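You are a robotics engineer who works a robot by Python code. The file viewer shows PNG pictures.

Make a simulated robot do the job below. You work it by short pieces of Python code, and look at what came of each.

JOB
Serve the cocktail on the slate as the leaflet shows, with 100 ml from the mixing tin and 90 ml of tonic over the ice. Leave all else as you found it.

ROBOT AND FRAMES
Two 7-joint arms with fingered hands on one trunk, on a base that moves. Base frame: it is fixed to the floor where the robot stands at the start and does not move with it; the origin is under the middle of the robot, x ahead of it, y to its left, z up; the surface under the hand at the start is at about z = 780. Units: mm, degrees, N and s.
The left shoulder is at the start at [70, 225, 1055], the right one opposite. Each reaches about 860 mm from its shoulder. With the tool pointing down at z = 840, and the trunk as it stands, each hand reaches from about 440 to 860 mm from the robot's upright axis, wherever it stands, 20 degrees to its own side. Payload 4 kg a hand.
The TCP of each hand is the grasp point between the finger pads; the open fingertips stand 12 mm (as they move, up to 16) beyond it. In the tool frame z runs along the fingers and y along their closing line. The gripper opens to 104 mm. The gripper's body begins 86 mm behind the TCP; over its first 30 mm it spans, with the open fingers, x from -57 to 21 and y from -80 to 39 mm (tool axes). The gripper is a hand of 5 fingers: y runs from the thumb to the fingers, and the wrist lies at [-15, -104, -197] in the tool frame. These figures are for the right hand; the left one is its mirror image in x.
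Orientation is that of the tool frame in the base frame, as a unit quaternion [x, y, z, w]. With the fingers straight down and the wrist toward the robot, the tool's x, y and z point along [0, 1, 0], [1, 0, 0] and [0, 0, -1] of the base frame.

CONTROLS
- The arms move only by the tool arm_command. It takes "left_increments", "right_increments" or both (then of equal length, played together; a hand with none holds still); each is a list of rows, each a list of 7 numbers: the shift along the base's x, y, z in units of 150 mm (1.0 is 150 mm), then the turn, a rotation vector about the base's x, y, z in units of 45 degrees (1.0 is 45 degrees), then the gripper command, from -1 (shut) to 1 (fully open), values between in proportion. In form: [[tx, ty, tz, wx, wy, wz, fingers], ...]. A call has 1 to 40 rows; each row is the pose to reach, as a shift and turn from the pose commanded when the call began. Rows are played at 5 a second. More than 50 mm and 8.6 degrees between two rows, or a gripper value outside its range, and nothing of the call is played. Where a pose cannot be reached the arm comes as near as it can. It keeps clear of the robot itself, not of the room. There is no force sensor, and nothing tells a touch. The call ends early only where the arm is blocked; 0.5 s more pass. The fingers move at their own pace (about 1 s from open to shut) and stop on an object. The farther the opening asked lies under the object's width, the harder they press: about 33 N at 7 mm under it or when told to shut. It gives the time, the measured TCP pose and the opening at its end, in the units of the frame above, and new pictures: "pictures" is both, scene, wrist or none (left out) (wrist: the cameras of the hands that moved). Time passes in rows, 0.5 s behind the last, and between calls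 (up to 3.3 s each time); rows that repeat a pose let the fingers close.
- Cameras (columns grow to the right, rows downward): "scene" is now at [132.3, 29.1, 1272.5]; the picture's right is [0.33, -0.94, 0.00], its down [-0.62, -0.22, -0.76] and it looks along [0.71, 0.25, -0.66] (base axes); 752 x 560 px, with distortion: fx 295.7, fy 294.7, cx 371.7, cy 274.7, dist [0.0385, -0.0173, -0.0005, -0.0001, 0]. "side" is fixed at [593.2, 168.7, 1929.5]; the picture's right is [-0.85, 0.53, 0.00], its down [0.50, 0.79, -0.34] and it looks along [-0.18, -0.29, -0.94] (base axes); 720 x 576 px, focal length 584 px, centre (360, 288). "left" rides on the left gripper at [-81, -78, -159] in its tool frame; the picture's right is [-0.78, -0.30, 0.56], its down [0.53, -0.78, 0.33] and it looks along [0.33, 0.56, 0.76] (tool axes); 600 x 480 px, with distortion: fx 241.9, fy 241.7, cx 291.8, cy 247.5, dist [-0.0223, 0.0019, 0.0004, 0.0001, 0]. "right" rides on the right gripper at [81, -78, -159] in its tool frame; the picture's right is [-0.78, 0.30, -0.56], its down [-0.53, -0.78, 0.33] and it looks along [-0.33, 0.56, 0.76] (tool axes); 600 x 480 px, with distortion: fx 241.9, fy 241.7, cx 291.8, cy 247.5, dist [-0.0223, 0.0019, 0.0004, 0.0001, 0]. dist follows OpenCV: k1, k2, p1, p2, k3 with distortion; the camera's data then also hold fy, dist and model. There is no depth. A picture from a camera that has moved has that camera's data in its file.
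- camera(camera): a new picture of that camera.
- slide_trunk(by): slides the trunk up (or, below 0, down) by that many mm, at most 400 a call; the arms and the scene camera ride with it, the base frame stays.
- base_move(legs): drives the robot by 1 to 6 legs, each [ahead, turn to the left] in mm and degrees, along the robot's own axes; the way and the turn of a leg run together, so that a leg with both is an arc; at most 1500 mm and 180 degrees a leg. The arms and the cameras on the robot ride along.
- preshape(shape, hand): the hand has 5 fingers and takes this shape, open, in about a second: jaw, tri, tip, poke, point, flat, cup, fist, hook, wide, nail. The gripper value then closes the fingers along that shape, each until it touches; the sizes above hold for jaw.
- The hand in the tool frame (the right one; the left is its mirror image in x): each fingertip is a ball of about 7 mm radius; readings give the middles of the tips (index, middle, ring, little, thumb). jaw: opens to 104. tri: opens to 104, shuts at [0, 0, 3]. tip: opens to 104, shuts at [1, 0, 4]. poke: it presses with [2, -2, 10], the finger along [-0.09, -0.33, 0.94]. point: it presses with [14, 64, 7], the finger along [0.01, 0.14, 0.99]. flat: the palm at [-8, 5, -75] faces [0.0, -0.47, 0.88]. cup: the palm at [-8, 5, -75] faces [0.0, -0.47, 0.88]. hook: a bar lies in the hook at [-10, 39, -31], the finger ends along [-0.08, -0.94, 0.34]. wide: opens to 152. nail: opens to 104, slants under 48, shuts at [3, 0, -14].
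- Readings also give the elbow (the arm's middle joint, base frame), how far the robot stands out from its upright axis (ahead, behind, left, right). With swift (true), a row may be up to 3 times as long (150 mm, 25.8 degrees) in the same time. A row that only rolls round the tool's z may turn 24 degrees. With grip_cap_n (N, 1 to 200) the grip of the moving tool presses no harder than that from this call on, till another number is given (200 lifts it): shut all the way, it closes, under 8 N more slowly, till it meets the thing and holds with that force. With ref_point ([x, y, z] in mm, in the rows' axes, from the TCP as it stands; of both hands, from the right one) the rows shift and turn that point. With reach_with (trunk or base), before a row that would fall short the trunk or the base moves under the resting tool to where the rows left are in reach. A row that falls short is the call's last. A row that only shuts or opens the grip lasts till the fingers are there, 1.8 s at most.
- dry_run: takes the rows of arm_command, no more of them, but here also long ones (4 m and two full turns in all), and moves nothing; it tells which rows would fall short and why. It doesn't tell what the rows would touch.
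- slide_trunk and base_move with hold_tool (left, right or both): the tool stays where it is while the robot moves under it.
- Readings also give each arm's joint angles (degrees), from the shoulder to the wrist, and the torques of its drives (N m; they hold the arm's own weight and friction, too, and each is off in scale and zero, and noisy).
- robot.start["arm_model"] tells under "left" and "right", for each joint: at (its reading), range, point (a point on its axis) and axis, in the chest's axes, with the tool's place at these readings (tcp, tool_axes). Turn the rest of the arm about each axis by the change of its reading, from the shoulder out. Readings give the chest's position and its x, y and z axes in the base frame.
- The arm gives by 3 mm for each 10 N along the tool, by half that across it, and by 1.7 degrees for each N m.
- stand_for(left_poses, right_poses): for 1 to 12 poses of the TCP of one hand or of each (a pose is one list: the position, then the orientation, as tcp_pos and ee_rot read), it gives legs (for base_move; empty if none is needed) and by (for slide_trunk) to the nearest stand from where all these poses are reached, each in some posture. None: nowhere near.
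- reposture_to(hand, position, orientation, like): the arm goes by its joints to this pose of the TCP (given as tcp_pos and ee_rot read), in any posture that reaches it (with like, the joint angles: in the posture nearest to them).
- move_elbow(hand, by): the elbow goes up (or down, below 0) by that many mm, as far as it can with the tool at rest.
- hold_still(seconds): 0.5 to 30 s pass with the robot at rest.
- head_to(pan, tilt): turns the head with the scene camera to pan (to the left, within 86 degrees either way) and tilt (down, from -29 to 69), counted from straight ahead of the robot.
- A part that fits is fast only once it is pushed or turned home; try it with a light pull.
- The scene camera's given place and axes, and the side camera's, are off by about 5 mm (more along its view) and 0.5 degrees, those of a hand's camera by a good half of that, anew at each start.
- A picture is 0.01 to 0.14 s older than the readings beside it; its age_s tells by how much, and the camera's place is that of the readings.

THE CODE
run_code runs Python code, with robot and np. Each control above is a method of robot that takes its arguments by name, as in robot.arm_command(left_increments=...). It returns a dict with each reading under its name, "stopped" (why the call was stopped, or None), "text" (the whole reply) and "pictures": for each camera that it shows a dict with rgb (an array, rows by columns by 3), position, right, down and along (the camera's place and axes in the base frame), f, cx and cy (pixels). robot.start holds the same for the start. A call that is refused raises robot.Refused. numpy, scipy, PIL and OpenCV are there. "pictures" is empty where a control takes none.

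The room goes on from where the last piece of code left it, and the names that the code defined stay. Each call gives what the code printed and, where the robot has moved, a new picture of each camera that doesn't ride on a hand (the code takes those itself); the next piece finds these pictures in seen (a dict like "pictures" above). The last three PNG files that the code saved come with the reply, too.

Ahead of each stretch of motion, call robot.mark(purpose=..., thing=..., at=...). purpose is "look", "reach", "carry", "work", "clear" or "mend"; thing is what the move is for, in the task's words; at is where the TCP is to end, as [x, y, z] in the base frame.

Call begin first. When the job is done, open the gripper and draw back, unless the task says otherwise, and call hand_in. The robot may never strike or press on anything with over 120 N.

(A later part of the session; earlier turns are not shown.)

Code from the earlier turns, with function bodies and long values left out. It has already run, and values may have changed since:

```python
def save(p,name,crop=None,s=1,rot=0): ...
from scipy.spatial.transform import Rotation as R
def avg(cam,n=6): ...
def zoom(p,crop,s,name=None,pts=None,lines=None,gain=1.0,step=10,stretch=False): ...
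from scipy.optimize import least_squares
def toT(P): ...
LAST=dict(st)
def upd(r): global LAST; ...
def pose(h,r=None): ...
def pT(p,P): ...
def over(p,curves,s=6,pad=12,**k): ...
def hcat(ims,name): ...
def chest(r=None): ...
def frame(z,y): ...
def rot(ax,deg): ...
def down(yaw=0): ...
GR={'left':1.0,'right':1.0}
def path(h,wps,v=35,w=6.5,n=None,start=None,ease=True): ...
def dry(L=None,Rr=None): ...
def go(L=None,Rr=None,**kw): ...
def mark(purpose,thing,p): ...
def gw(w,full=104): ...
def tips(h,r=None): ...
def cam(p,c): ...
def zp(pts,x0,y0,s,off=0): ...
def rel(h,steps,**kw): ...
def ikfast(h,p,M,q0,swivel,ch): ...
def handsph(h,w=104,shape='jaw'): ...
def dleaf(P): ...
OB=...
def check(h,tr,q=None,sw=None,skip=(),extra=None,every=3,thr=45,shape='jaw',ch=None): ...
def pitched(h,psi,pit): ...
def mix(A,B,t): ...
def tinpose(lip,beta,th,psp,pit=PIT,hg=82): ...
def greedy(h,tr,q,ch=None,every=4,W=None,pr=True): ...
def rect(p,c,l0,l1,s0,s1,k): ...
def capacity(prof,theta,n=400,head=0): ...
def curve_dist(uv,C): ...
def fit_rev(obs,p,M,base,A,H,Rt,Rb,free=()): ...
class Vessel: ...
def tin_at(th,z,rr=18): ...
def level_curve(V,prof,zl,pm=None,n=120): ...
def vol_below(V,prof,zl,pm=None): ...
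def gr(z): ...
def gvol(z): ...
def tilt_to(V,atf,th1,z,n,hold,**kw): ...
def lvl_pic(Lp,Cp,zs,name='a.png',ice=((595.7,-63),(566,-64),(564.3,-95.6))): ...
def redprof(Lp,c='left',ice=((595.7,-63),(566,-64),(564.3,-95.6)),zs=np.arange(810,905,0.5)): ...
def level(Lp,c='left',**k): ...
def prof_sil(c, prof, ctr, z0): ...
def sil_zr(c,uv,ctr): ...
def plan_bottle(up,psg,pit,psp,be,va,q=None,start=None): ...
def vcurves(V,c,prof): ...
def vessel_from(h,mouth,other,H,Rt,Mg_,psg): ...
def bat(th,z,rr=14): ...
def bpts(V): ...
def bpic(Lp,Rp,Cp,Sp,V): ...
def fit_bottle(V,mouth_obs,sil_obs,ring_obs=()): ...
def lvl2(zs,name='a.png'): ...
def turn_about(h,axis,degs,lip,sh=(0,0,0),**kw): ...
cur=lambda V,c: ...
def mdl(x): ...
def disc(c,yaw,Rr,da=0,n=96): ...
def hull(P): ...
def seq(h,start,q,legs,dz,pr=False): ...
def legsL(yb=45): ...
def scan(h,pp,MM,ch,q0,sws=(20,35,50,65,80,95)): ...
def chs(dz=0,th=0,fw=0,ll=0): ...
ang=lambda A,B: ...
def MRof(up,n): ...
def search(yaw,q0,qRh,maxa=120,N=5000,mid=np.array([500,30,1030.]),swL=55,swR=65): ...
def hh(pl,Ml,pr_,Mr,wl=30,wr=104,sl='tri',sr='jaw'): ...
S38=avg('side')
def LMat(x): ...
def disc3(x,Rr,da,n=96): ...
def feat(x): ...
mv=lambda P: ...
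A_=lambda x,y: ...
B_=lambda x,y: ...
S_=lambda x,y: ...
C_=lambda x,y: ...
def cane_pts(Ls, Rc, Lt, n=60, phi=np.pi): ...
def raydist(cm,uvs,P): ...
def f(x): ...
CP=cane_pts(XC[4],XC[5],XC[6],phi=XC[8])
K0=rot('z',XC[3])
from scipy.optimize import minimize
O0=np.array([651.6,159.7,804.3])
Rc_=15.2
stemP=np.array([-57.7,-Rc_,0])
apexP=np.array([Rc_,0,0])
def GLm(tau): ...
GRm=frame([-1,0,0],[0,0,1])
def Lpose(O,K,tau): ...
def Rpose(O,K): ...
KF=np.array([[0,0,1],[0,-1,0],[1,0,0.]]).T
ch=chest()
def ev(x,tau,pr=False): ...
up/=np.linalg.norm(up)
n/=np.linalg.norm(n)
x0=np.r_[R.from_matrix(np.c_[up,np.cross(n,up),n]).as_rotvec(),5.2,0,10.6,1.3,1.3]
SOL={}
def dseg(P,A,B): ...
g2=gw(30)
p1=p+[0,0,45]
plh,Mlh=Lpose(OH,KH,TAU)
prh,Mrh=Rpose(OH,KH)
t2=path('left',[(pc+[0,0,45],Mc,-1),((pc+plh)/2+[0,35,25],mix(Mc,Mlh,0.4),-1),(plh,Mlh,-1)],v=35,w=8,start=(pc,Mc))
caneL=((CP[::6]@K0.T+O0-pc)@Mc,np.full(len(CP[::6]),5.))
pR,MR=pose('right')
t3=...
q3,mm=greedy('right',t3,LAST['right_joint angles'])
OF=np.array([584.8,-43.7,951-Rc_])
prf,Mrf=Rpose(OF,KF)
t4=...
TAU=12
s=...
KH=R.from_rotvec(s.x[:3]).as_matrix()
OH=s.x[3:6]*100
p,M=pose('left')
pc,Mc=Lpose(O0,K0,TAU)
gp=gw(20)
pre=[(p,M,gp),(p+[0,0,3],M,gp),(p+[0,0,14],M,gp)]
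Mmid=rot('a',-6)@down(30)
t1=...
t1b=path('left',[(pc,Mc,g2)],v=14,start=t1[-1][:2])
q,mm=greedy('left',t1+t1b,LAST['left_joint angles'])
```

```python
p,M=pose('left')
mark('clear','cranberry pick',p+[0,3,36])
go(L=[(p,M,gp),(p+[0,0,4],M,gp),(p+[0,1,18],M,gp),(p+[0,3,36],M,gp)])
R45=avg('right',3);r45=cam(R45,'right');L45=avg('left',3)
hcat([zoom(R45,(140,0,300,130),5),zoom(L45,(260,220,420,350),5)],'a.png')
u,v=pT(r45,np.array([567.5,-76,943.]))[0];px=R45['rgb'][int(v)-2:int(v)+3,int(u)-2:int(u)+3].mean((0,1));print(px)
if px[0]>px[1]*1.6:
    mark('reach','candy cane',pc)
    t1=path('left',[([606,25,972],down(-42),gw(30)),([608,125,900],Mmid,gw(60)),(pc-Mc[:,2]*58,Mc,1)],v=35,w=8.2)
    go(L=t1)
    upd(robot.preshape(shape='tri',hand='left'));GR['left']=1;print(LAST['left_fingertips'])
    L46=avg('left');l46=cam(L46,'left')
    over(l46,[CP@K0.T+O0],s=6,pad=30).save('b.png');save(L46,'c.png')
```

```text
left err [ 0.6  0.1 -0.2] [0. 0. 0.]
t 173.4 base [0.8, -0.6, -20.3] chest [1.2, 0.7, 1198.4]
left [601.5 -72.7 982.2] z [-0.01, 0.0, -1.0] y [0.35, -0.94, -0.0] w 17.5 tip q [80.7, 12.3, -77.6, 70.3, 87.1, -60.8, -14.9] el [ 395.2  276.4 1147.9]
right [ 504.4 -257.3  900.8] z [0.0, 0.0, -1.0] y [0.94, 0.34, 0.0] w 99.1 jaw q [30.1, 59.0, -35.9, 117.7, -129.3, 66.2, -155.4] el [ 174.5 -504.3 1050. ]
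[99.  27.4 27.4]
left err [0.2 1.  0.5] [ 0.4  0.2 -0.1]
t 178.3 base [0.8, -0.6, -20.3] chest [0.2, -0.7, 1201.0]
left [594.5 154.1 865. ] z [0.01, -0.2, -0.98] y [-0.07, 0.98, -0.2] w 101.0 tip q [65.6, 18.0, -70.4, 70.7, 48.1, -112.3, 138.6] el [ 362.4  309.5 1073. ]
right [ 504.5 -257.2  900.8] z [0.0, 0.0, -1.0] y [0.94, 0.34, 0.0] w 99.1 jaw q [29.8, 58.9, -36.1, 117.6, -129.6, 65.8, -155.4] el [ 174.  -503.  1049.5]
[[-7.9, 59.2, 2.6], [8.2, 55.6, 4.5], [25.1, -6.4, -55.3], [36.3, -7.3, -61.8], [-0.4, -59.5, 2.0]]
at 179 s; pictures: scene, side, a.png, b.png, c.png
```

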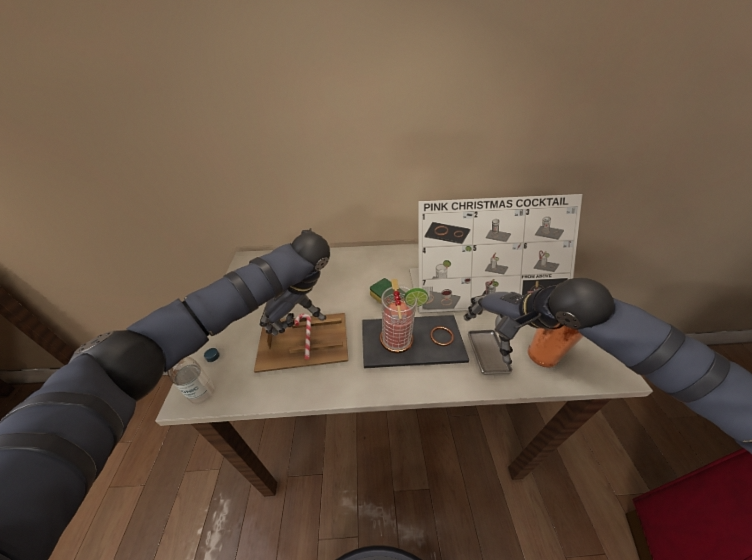

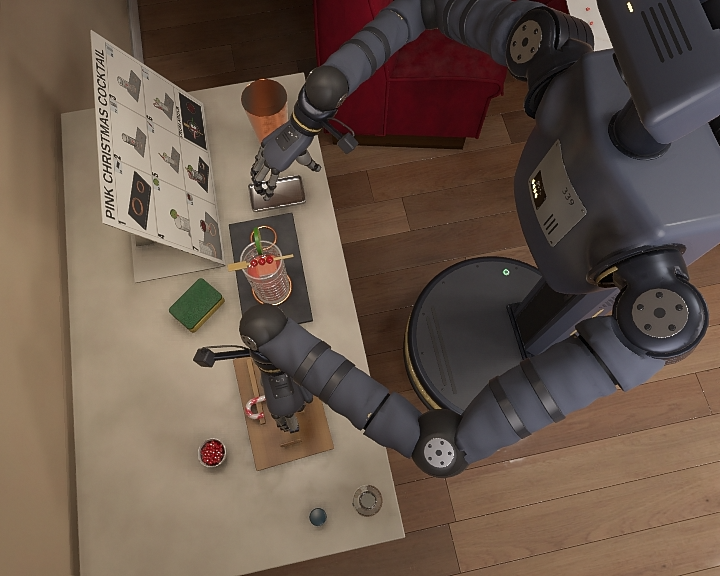

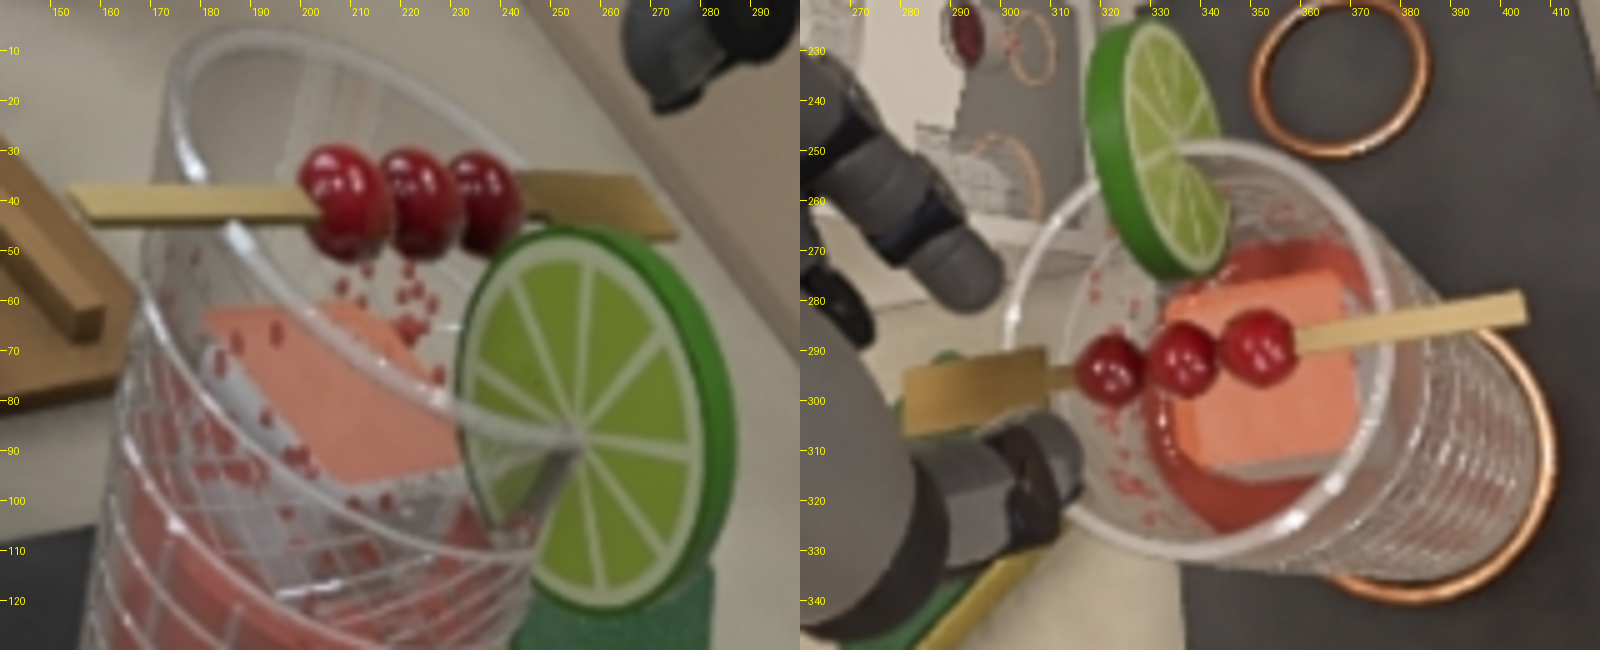

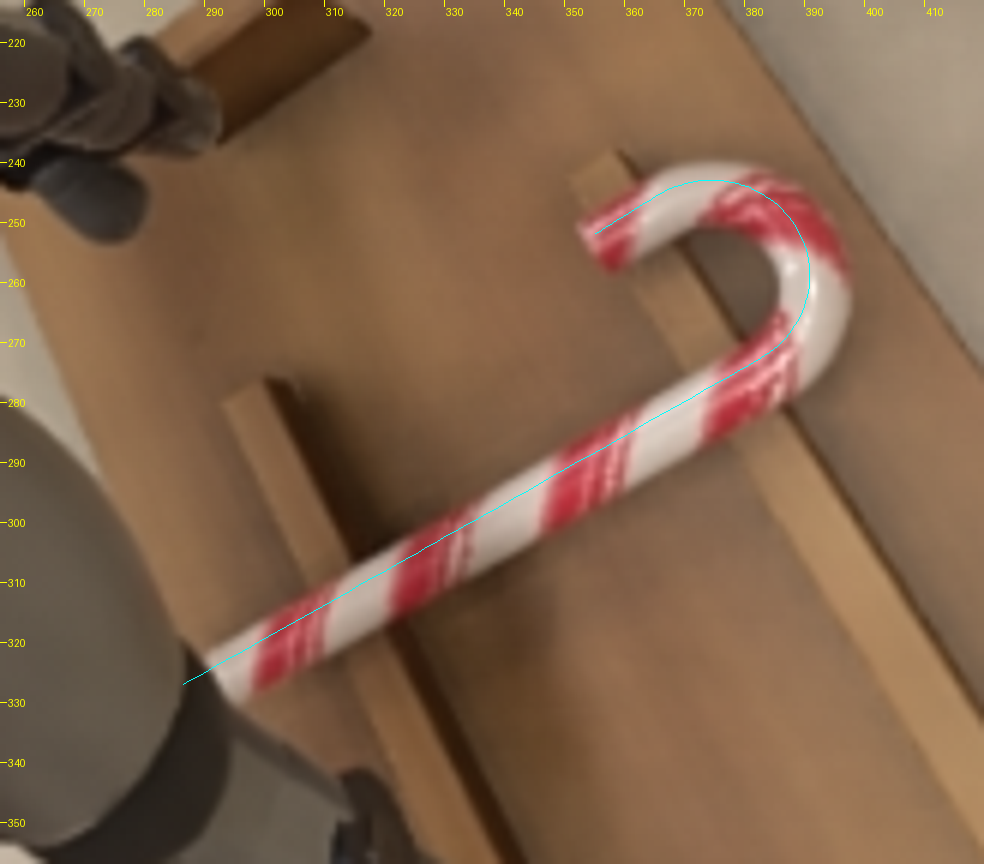

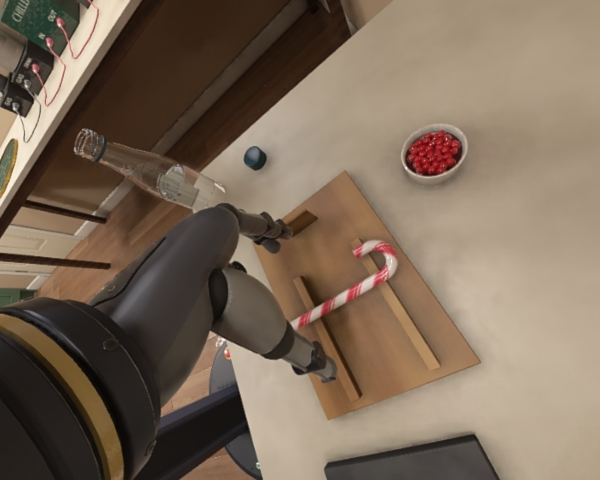

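```python
L=pT(l46,CP@K0.T+O0);x0_,y0_=int(L[:,0].min()-30),int(L[:,1].min()-30);print(x0_,y0_)
sB=zp([(210,652),(400,548),(560,460),(690,385),(255,692),(395,620),(545,540),(705,450),(790,400),(840,345),(852,290),(835,230),(785,180),(720,161),(650,180),(600,208),(645,255),(700,227),(755,237),(780,285),(765,330)],x0_,y0_,6)
def f(x):
    P=CP@rot('z',x[3]).T+x[:3];return np.r_[raydist(l46,sB,P)-5,(x[2]-804.3)*1.0]
s=least_squares(f,[*O0,4.2]);print(s.x,np.sqrt(np.mean(s.fun**2)))
O1=s.x[:3];K1=rot('z',s.x[3]);pc,Mc=Lpose(O1,K1,TAU);print(pc,pose('left')[0])
r=upd(robot.camera(camera='left')) if False else None
tr=path('left',[(pc-Mc[:,2]*34,Mc,gw(44)),(pc-Mc[:,2]*12,Mc,gw(26)),(pc,Mc,gw(24))],v=14)+[(pc,Mc,-1)]
print(len(tr),[(t[0][2].round(),round((t[2]+1)*52)) for t in tr]);greedy('left',tr,LAST['left_joint angles'])
```

```text
256 213
[651.4 157.1 804.5   4.3] 0.35912515251392363
[595.  138.4 807.9] [594.6 153.9 864.7]
8 [(np.float64(862.0), 98), (np.float64(855.0), 80), (np.float64(843.0), 49), (np.float64(831.0), 35), (np.float64(818.0), 26), (np.float64(810.0), 24), (np.float64(808.0), 24), (np.float64(808.0), 0)]
0 [  65.   18.  -71.   70.   48. -112.  139.] sw 68 mg 3 el [ 364.  308. 1074.]
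4 [  62.   15.  -72.   65.   46. -107.  139.] sw 67 mg 8 el [ 360.  292. 1056.]
7 [  62.   14.  -73.   64.   45. -105.  139.] sw 67 mg 10 el [ 359.  287. 1053.]
at 179 s; pictures: none, as the robot has not moved
```

```python
O1=np.array([651.4,157.7,804.4]);pc,Mc=Lpose(O1,K1,TAU)
tr=path('left',[(pc-Mc[:,2]*34,Mc,gw(44)),(pc-Mc[:,2]*12,Mc,gw(26)),(pc,Mc,gw(24))],v=14)
tr=[(a,b,min(g,gw(w))) for (a,b,g),w in zip(tr,[80,58,38,26,24,24,24,24])]+[(pc,Mc,-1)]
go(L=tr,grip_cap_n=12)
print(LAST['left_fingertips'],tips('left')[[0,1,4]])
L47=avg('left');l47=cam(L47,'left')
over(l47,[CP@K1.T+O1],s=6,pad=30).save('b.png')
```

```text
left err [-0.6 -1.  -0.5] [-0.2 -0.  -0.3]
t 182.6 base [0.8, -0.6, -20.3] chest [0.9, -0.7, 1197.6]
left [594.3 137.9 807.3] z [0.01, -0.21, -0.98] y [-0.07, 0.98, -0.21] w 5.1 tri q [62.5, 14.8, -73.7, 64.8, 46.5, -105.3, 139.5] el [ 360.5  293.6 1052.5]
right [ 504.5 -257.3  900.8] z [0.0, 0.0, -1.0] y [0.94, 0.34, 0.0] w 99.1 jaw q [30.1, 59.0, -35.9, 117.8, -129.3, 66.2, -155.4] el [ 172.7 -499.4 1051. ]
[[-8.8, 8.9, 3.3], [8.1, 7.5, 3.8], [24.7, -7.1, -61.4], [36.0, -6.7, -67.2], [-0.8, -11.3, 2.6]] [[602.5 146.5 802.2]
 [585.8 143.9 802. ]
 [595.9 126.4 807.1]]
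at 183 s; pictures: scene, side, b.png
```

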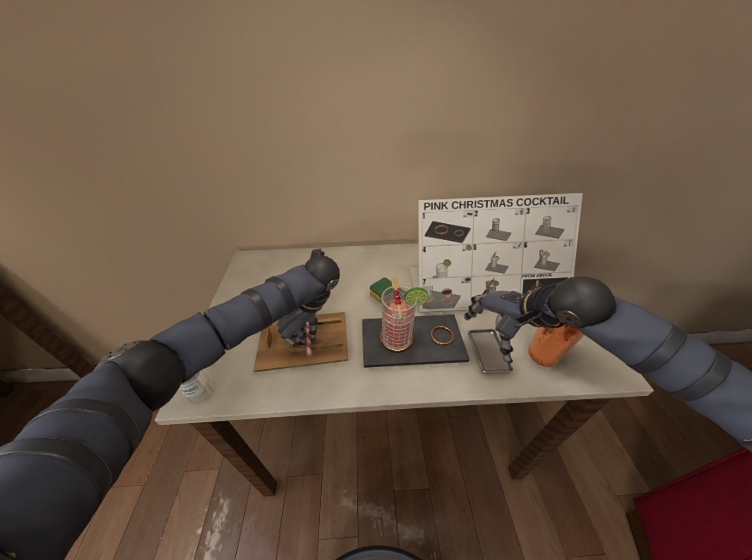

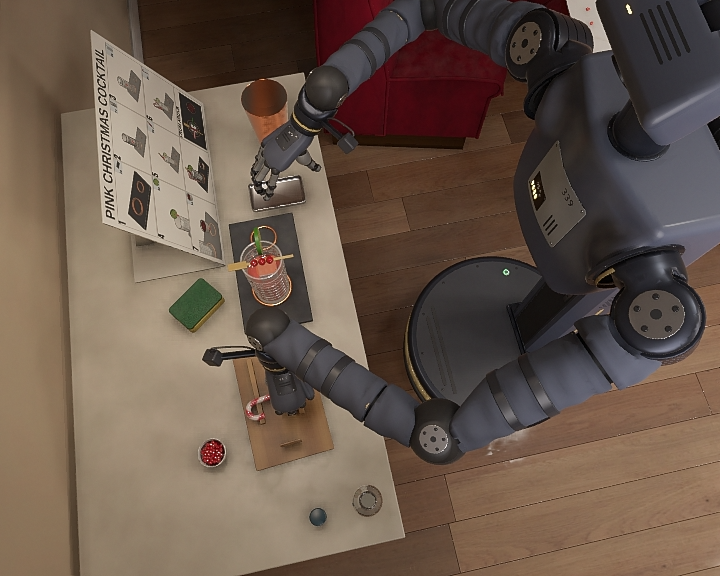

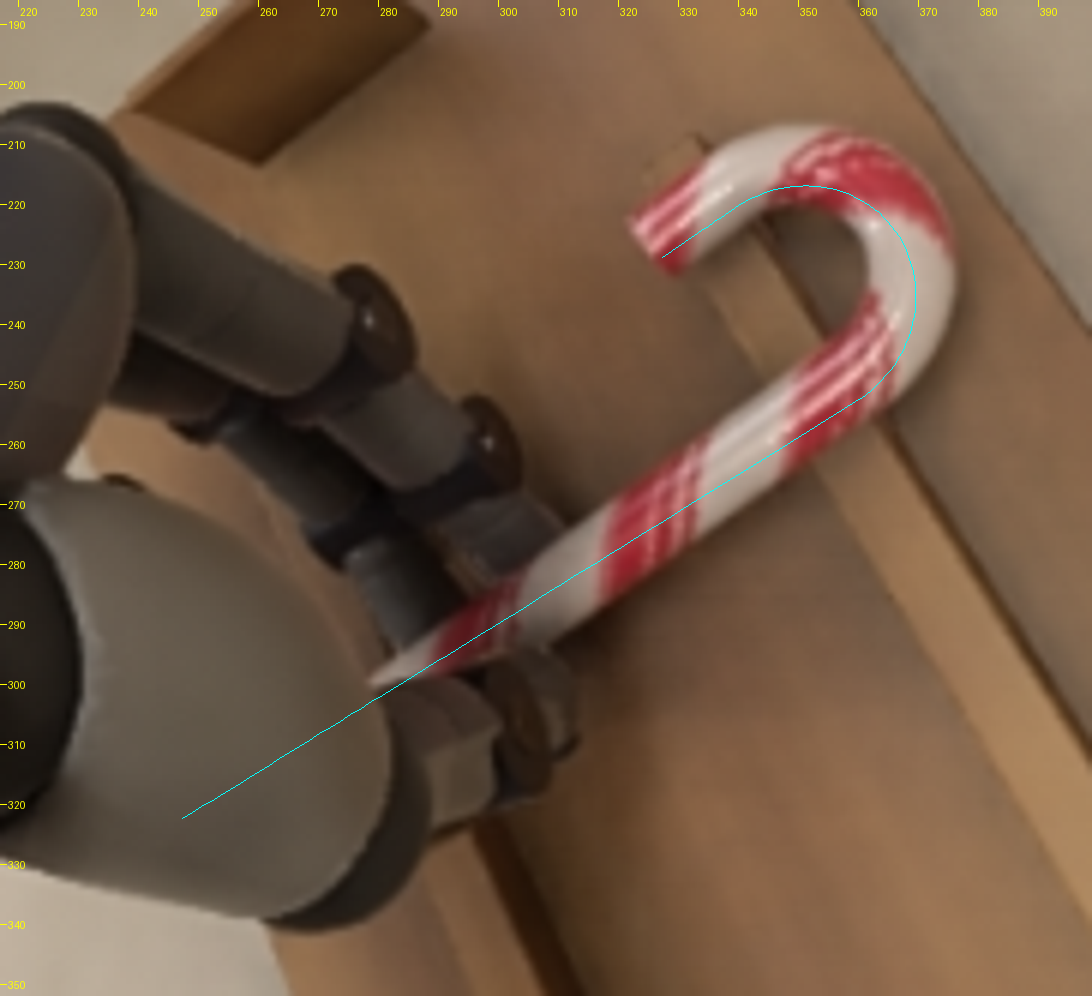

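```python
L=pT(l47,CP@K1.T+O1);x0_,y0_=int(L[:,0].min()-30),int(L[:,1].min()-30)
sB=zp([(530,565),(610,500),(710,430),(800,368),(860,310),(868,250),(835,213),(785,207),(720,240),(560,632),(700,530),(790,470),(890,410),(940,340),(955,270),(940,200),(890,145),(810,124),(740,138),(665,185)],x0_,y0_,6)
p,M=pose('left')
def f(x):
    P=CP@rot('z',x[3]).T+x[:3];return np.r_[raydist(l47,sB,P)-5,(x[2]-804.4)*1.0]
s=least_squares(f,[*O1,4.2]);print(s.x,np.sqrt(np.mean(s.fun**2)))
Kin=M.T@rot('z',s.x[3]);Oin=M.T@(s.x[:3]-p)      # cane in the left tool frame
Mlh=KH@Kin.T;plh=OH-Mlh@Oin;prh,Mrh=Rpose(OH,KH)
t2=[(p+[0,0,4],M,-1)]+path('left',[(p+[0,3,48],M,-1),((p+plh)/2+[0,35,25],mix(M,Mlh,0.4),-1),(plh,Mlh,-1)],v=35,w=7.5,start=(p+[0,0,4],M))
caneL=(CP[::6]@Kin.T+Oin,np.full(len(CP[::6]),5.))
q2,mm=greedy('left',t2,LAST['left_joint angles']);print(len(t2),mm);check('left',t2,every=0,shape='tri',extra=caneL)
pR,MR=pose('right')
t3=path('right',[(pR+[-5,15,110],mix(MR,Mrh,0.15),0.6),(prh-Mrh[:,2]*48+[0,-50,10],mix(MR,Mrh,0.8),0),(prh-Mrh[:,2]*34,Mrh,gw(38))],n=len(t2))
q3,mm=greedy('right',t3,LAST['right_joint angles']);print(len(t3),mm);check('right',t3,every=0,shape='tri')
def gapc(a,b):
    B,rb=handsph('right',(b[2]+1)*52,'tri');B=B@b[1].T+b[0];A=caneL[0]@a[1].T+a[0]
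    return int((np.linalg.norm(A[:,None]-B[None],axis=2)-5-rb[None]).min())
print([(int(hh(a[0],a[1],b[0],b[1],10,(b[2]+1)*52,'tri','tri')),gapc(a,b)) for a,b in zip(t2,t3)][-8:])
dry(L=t2,Rr=t3)
```

```text
[652.5 160.5 804.5   7.6] 0.3079558235848002
0 [  63.   15.  -74.   65.   47. -106.  140.] sw 69 mg 9 el [ 361.  291. 1054.]
4 [  66.   23.  -68.   79.   53. -108.  133.] sw 67 mg 7 el [ 357.  337. 1077.]
8 [ 61.  37. -58.  95.  67. -97. 113.] sw 64 mg 18 el [ 317.  408. 1074.]
12 [ 56.  41. -49.  95.  86. -89.  86.] sw 60 mg 26 el [ 293.  430. 1064.]
16 [ 54.  35. -43.  86. 102. -91.  58.] sw 54 mg 24 el [ 303.  404. 1045.]
20 [  55.   24.  -41.   72.  113. -100.   37.] sw 46 mg 15 el [ 330.  345. 1032.]
21 [  55.   23.  -41.   71.  114. -100.   36.] sw 46 mg 15 el [ 332.  341. 1032.]
22 4.98073885305287
worst {'table': (18, 0), 'board': (11, 0)}
0 [  30.   59.  -36.  118. -129.   66. -155.] sw 69 mg 17 el [ 174. -503. 1052.]
4 [  37.   61.  -32.  121. -118.   73. -156.] sw 66 mg 16 el [ 187. -509. 1073.]
8 [  46.   58.  -28.  119. -105.   78. -157.] sw 60 mg 15 el [ 214. -501. 1083.]
12 [  54.   50.  -28.  117. -100.   82. -153.] sw 53 mg 19 el [ 257. -473. 1082.]
16 [  58.   41.  -30.  114.  -99.   80. -148.] sw 48 mg 24 el [ 296. -434. 1075.]
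20 [  53.   33.  -32.  113. -101.   72. -148.] sw 45 mg 24 el [ 305. -399. 1041.]
21 [  52.   33.  -32.  113. -102.   71. -149.] sw 45 mg 23 el [ 305. -397. 1039.]
22 15.28812206805651
worst {}
[(235, 183), (214, 157), (191, 130), (165, 102), (138, 72), (109, 45), (90, 32), (83, 29)]
every row is in reach
left fingertips at the last pose, as now bent (base frame): [[456.0, -132.0, 1035.0], [457.0, -122.0, 1022.0], [520.0, -95.0, 1024.0], [527.0, -89.0, 1016.0], [455.0, -111.0, 1040.0]]
right fingertips at the last pose, as now bent (base frame): [[509.0, -178.0, 1128.0], [516.0, -190.0, 1118.0], [521.0, -205.0, 1112.0], [524.0, -229.0, 1118.0], [400.0, -212.0, 1098.0]]
at 183 s; pictures: scene, side
```

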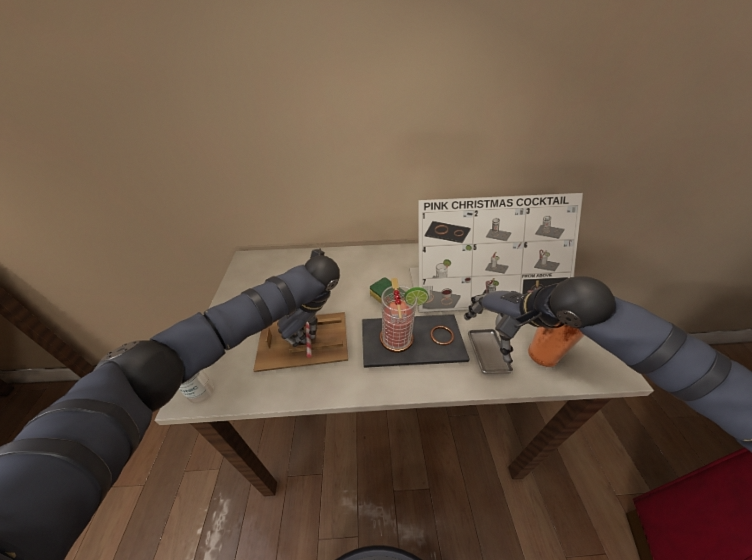

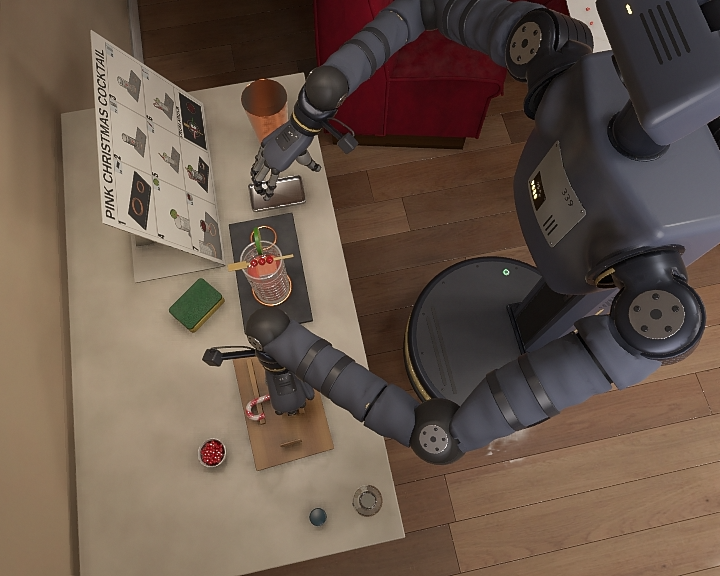

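```python
mark('carry','candy cane',plh)
upd(robot.preshape(shape='tri',hand='right'));GR['right']=1
go(L=t2,Rr=t3)
print(LAST['left_fingertips'],LAST['right_fingertips'])
L48=avg('left');R48=avg('right');S48=avg('side');C48=avg('scene');l48=cam(L48,'left');r48=cam(R48,'right');s48=cam(S48,'side');c48=cam(C48,'scene')
p,M=pose('left');Pw=(CP@Kin.T+Oin)@M.T+p
over(l48,[Pw],s=5,pad=30).save('a.png');over(r48,[Pw],s=6,pad=40).save('b.png');hcat([over(c48,[Pw],s=7,pad=25),over(s48,[Pw],s=7,pad=25)],'c.png')
```

```text
left err [ 1.7  0.8 -0.5] [ 0.1  0.3 -0.3]
right err [3.  1.5 0.2] [-0.4 -0.2 -0. ]
t 188.4 base [0.8, -0.6, -20.3] chest [0.9, -0.8, 1198.1]
left [ 473.5   48.8 1032.4] z [-0.91, -0.4, -0.12] y [0.4, -0.73, -0.55] w 5.8 tri q [54.8, 22.3, -40.8, 70.4, 113.0, -101.0, 35.8] el [ 332.9  339.6 1033.9]
right [ 499.4  -26.1 1113.4] z [-0.16, 0.58, -0.8] y [0.8, 0.55, 0.24] w 36.7 tri q [52.7, 32.8, -32.3, 112.7, -101.8, 71.3, -149.1] el [ 305.9 -396.2 1041.1]
[[-8.3, 9.0, 2.6], [9.1, 8.4, 3.7], [26.4, -3.8, -66.0], [36.9, -4.4, -69.9], [-1.0, -11.1, 3.4]] [[9.3, 26.1, 4.2], [-9.0, 26.0, 3.7], [-24.9, -6.9, -54.4], [-35.8, -7.9, -61.8], [0.0, -26.6, 2.5]]
at 188 s; pictures: scene, side, a.png, b.png, c.png
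```

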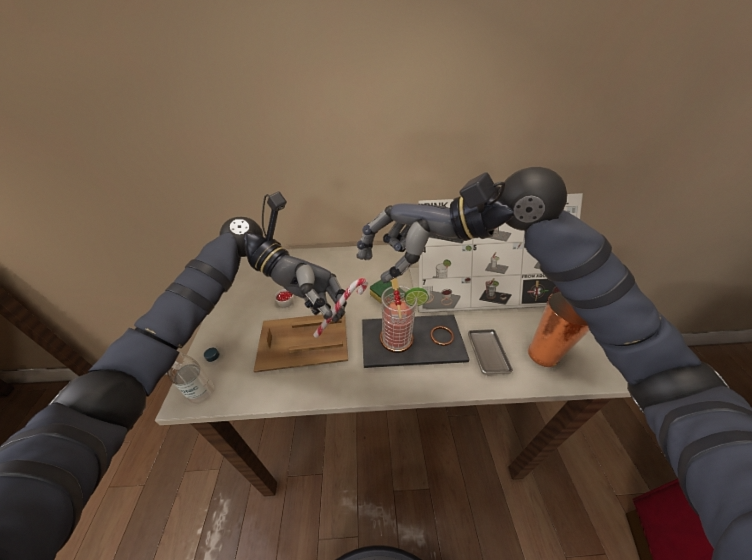

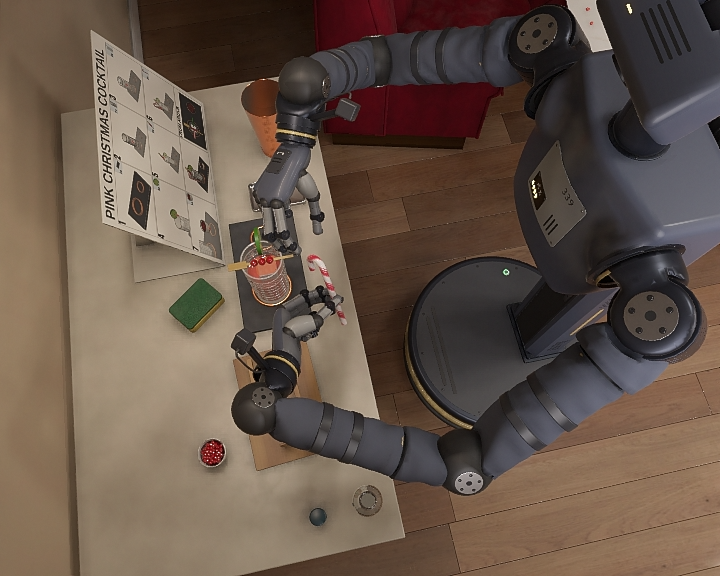

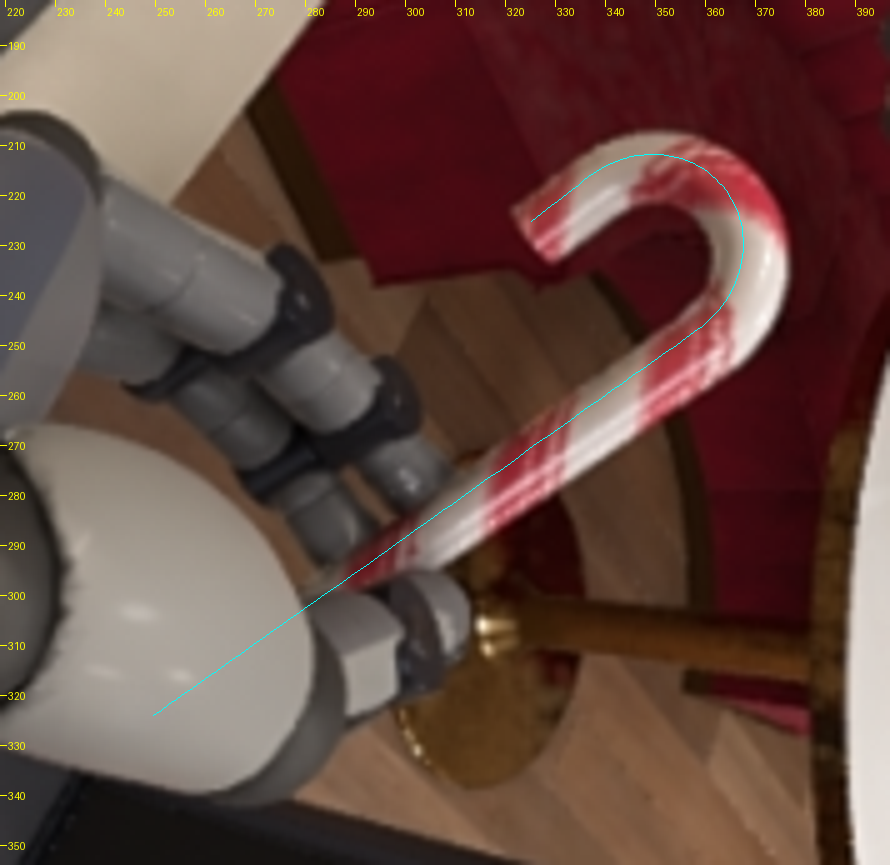

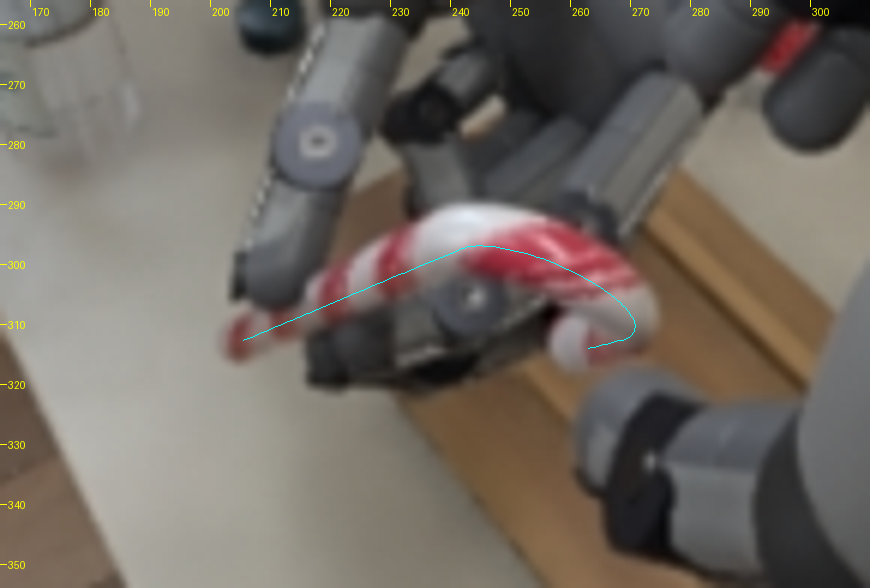

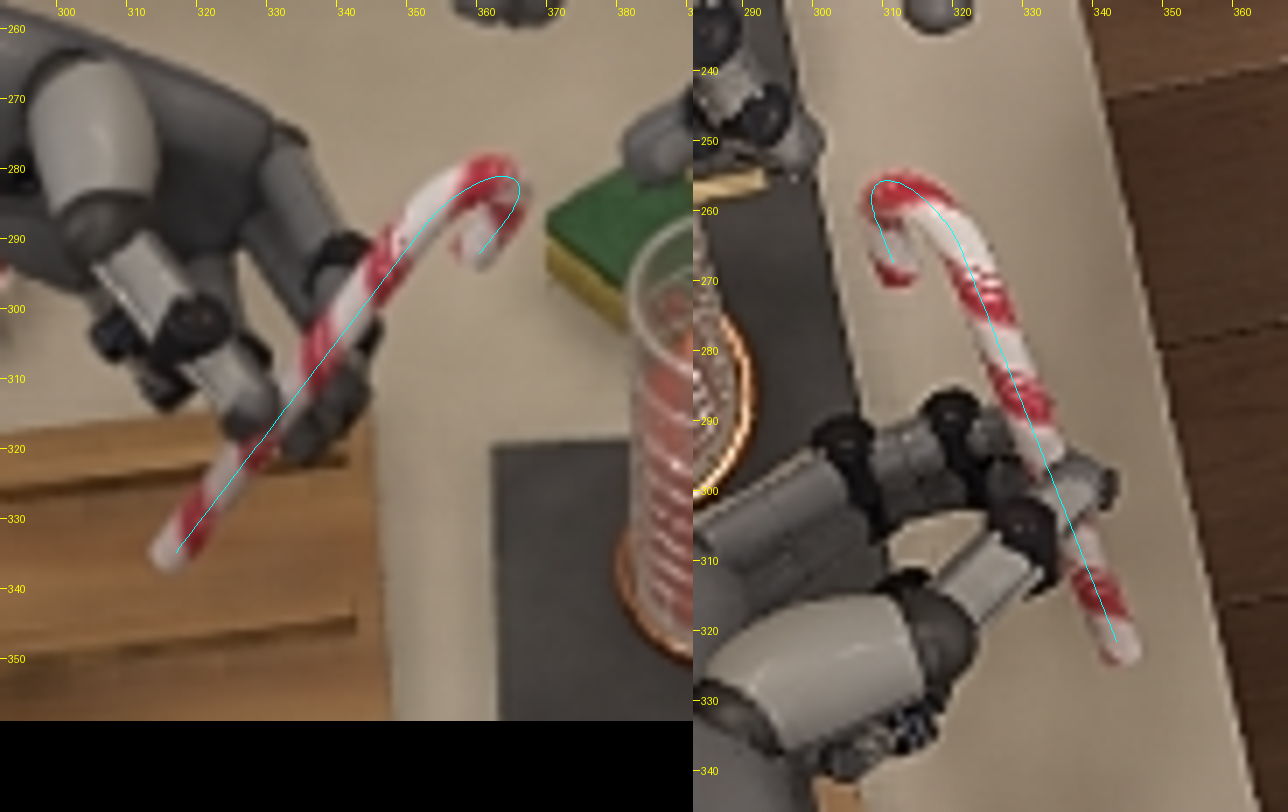

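```python
def org(c,P,pad): L=pT(c,P);return int(max(0,L[:,0].min()-pad)),int(max(0,L[:,1].min()-pad))
oL=zp([(440,475),(520,420),(640,345),(700,297),(710,250),(690,210),(650,203),(590,235),(460,555),(565,480),(650,425),(740,362),(780,310),(788,240),(760,178),(705,138),(645,131),(590,153),(540,187)],*org(l48,Pw,30),5)
oR=zp([(320,272),(380,238),(440,208),(480,202),(545,215),(610,250),(650,295),(657,325),(300,333),(380,297),(450,268),(500,277),(555,295)],*org(r48,Pw,40),6)
oC=zp([(205,470),(305,330),(400,208),(455,163),(495,154),(527,180),(522,220),(235,495),(335,365),(425,250),(460,215)],*org(c48,Pw,25),7)
oS=zp([(945,280),(985,380),(1090,615),(985,250),(1045,390),(1125,590),(950,192),(895,172),(865,195),(872,255)],*org(s48,Pw,25),7,693)
eL=zp([(533,237)],*org(l48,Pw,30),5);eR=zp([(236,342),(575,345)],*org(r48,Pw,40),6);eC=zp([(167,555),(474,251)],*org(c48,Pw,25),7);eS=zp([(1122,650),(896,273)],*org(s48,Pw,25),7,693)
Kn=M@Kin;On=M@Oin+p
def f(x):
    P=CP@(R.from_rotvec(np.radians(x[3:6])).as_matrix()@Kn).T+On+x[:3]
    return np.r_[raydist(l48,oL,P)-5,1.5*(raydist(r48,oR,P)-5),0.5*(raydist(c48,oC,P)-5),0.4*(raydist(s48,oS,P)-5),0.7*(pT(l48,P[[-1]])-eL).ravel(),0.7*(pT(r48,P[[0,-1]])-eR).ravel(),0.5*(pT(c48,P[[0,-1]])-eC).ravel(),0.5*(pT(s48,P[[0,-1]])-eS).ravel()]
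s=least_squares(f,np.full(6,0.1));print(s.x,np.sqrt(np.mean(s.fun**2)))
K2=R.from_rotvec(np.radians(s.x[3:6])).as_matrix()@Kn;O2=On+s.x[:3];Pw2=CP@K2.T+O2
prh,Mrh=Rpose(O2,K2);pR,MR=pose('right');print(prh,MR.T@(prh-pR),np.degrees(R.from_matrix(MR.T@Mrh).as_rotvec()))
hcat([over(l48,[Pw2],s=4,pad=10),over(r48,[Pw2],s=7,pad=15),over(c48,[Pw2],s=7,pad=8)],'a.png')
```

```text
[-0.9  2.   1.1 -0.6  0.5 -0.8] 0.5133937736654284
[ 491.7   -5.1 1086.6] [ 2.4 -0.9 34.8] [-0.   0.2  1.4]
at 188 s; pictures: a.png
```

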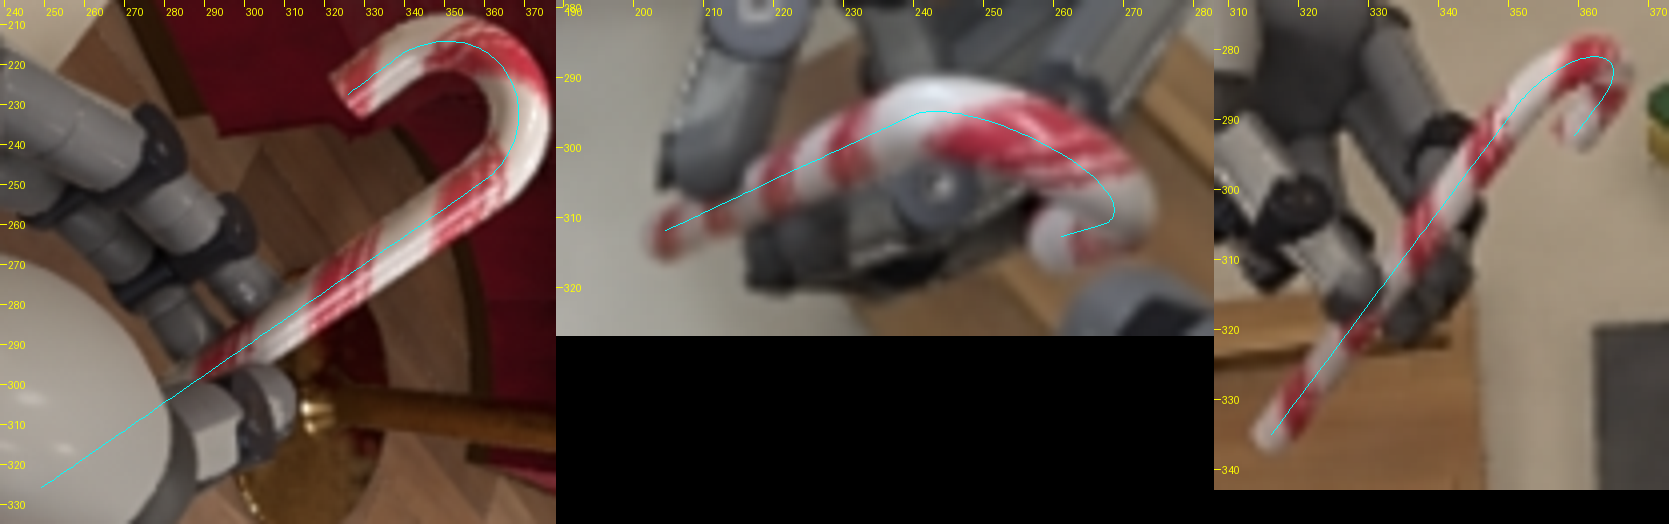

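```python
prg=prh+Mrh@[0,0.9,0]
mark('reach','candy cane',prg)
go(Rr=path('right',[(prg,Mrh,gw(24))],v=13))
L49=avg('left');R49=avg('right');C49=avg('scene');l49=cam(L49,'left');r49=cam(R49,'right');c49=cam(C49,'scene')
T=tips('right');pR,MR=pose('right');print(LAST['right_fingertips'],'apex in tool',MR.T@(O2+K2@apexP-pR))
def ball(c,X,r_=7):
    d=X-toT(c['position']);d/=np.linalg.norm(d);u=np.cross(d,[0,0,1]);u/=np.linalg.norm(u);v=np.cross(d,u);t=np.linspace(0,2*np.pi,40)[:,None];return X+r_*(np.cos(t)*u+np.sin(t)*v)
bl=lambda c:[Pw2[45:]]+[ball(c,T[i]) for i in(0,1,4)]
hcat([over(l49,bl(l49),s=6,pad=15),over(r49,bl(r49),s=7,pad=15)],'a.png');over(c49,bl(c49),s=12,pad=12).save('b.png')
```

```text
right err [-1.5 -1.5  0.4] [0.2 0.2 0.1]
t 189.9 base [0.8, -0.6, -20.3] chest [0.7, -0.8, 1198.1]
left [ 471.6   47.3 1032.5] z [-0.91, -0.4, -0.13] y [0.4, -0.73, -0.55] w 5.7 tri q [54.8, 22.4, -40.8, 70.6, 113.0, -100.9, 36.0] el [ 332.9  339.6 1033.9]
right [ 490.9   -6.2 1087.2] z [-0.17, 0.58, -0.8] y [0.81, 0.54, 0.22] w 21.7 tri q [49.9, 31.3, -35.3, 114.6, -107.0, 68.8, -146.0] el [ 299.4 -384.1 1025.4]
[[7.4, 19.1, 4.2], [-8.8, 18.2, 3.7], [-24.9, -6.9, -54.4], [-36.0, -9.1, -61.4], [-0.8, -17.8, 2.8]] apex in tool [-0.1  1.   3.2]
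at 190 s; pictures: scene, side, a.png, b.png
```

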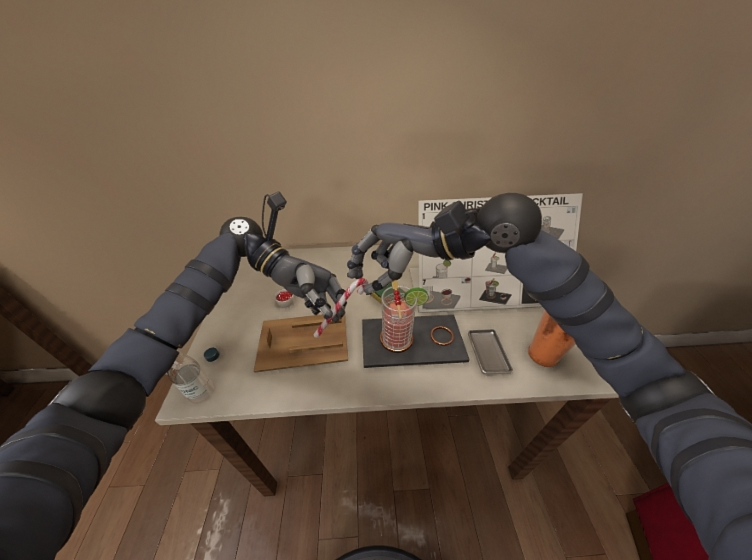

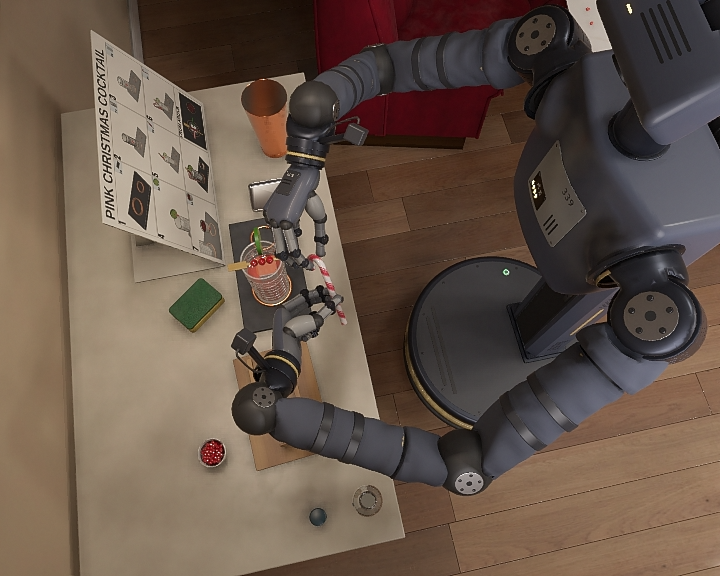

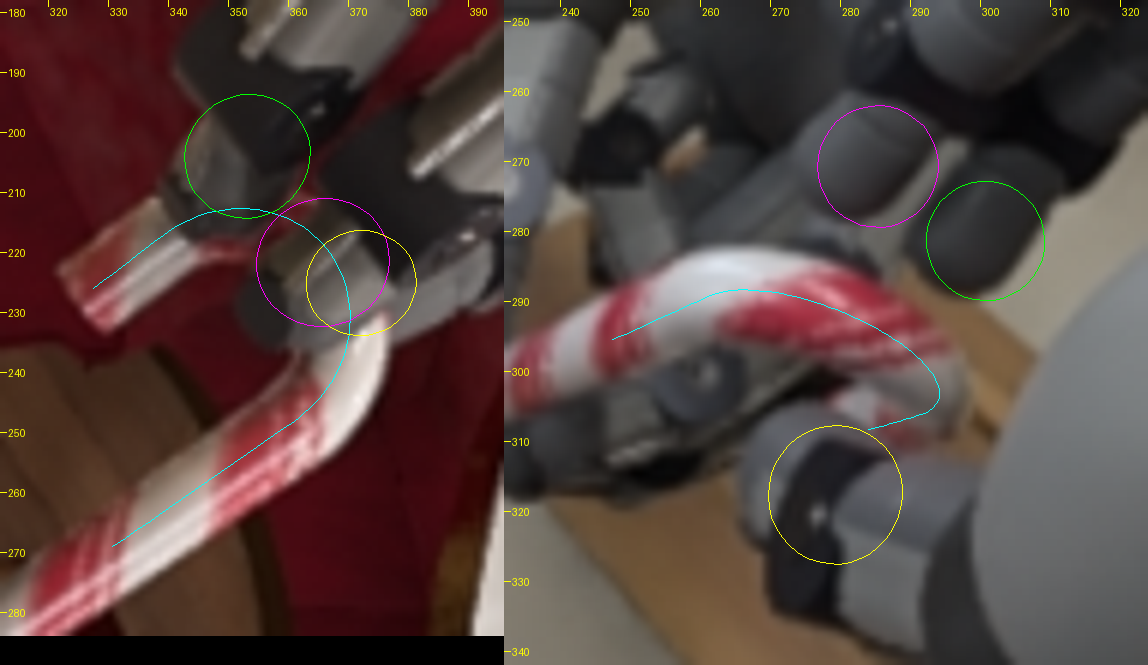

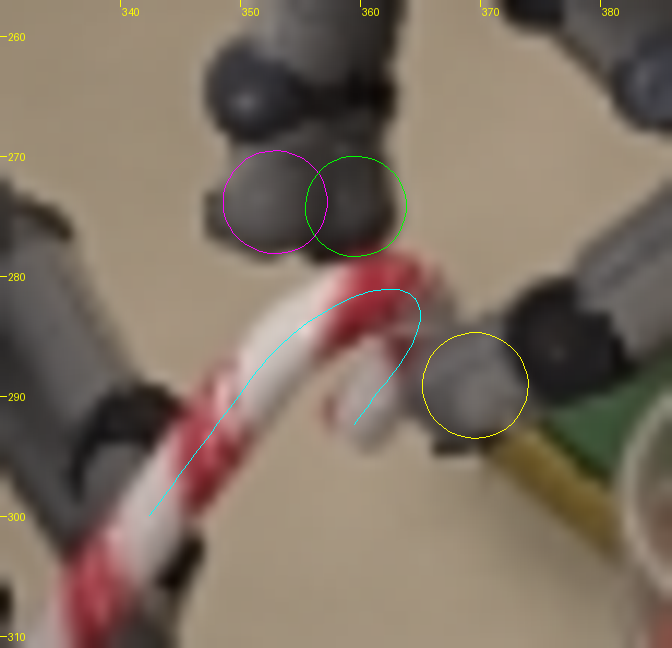

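```python
rel('right',[(0,0,0,-1)],grip_cap_n=14)
print(LAST['right_fingertips'],LAST['left_fingertips'])
L50=avg('left',3);R50=avg('right',3);C50=avg('scene',3);l50=cam(L50,'left');r50=cam(R50,'right');c50=cam(C50,'scene');T=tips('right')
hcat([over(l50,bl(l50),s=6,pad=15),over(r50,bl(r50),s=7,pad=15)],'a.png');over(c50,bl(c50),s=12,pad=12).save('b.png')
hcat([zoom(L46,(392,112,482,195),9),zoom(S38,(190,430,236,476),14)],'c.png')
```

```text
t 191.0 base [0.8, -0.6, -20.3] chest [0.8, -0.8, 1198.1]
left [ 471.6   47.3 1032.7] z [-0.91, -0.4, -0.13] y [0.4, -0.73, -0.55] w 5.7 tri q [54.8, 22.4, -40.8, 70.6, 113.0, -100.9, 36.0] el [ 332.9  339.6 1033.9]
right [ 491.    -6.  1086.8] z [-0.17, 0.58, -0.8] y [0.81, 0.54, 0.22] w 5.7 tri q [49.9, 31.3, -35.3, 114.7, -107.0, 68.8, -145.9] el [ 300.  -387.  1023.9]
[[9.4, 9.9, 4.8], [-7.7, 9.9, 2.6], [-25.0, -7.0, -58.6], [-35.7, -7.8, -63.8], [-0.3, -10.5, 2.6]] [[-8.3, 9.0, 2.6], [9.1, 8.4, 3.7], [26.4, -3.8, -66.0], [36.9, -4.4, -69.9], [-1.0, -11.1, 3.4]]
at 191 s; pictures: scene, side, a.png, b.png, c.png
```

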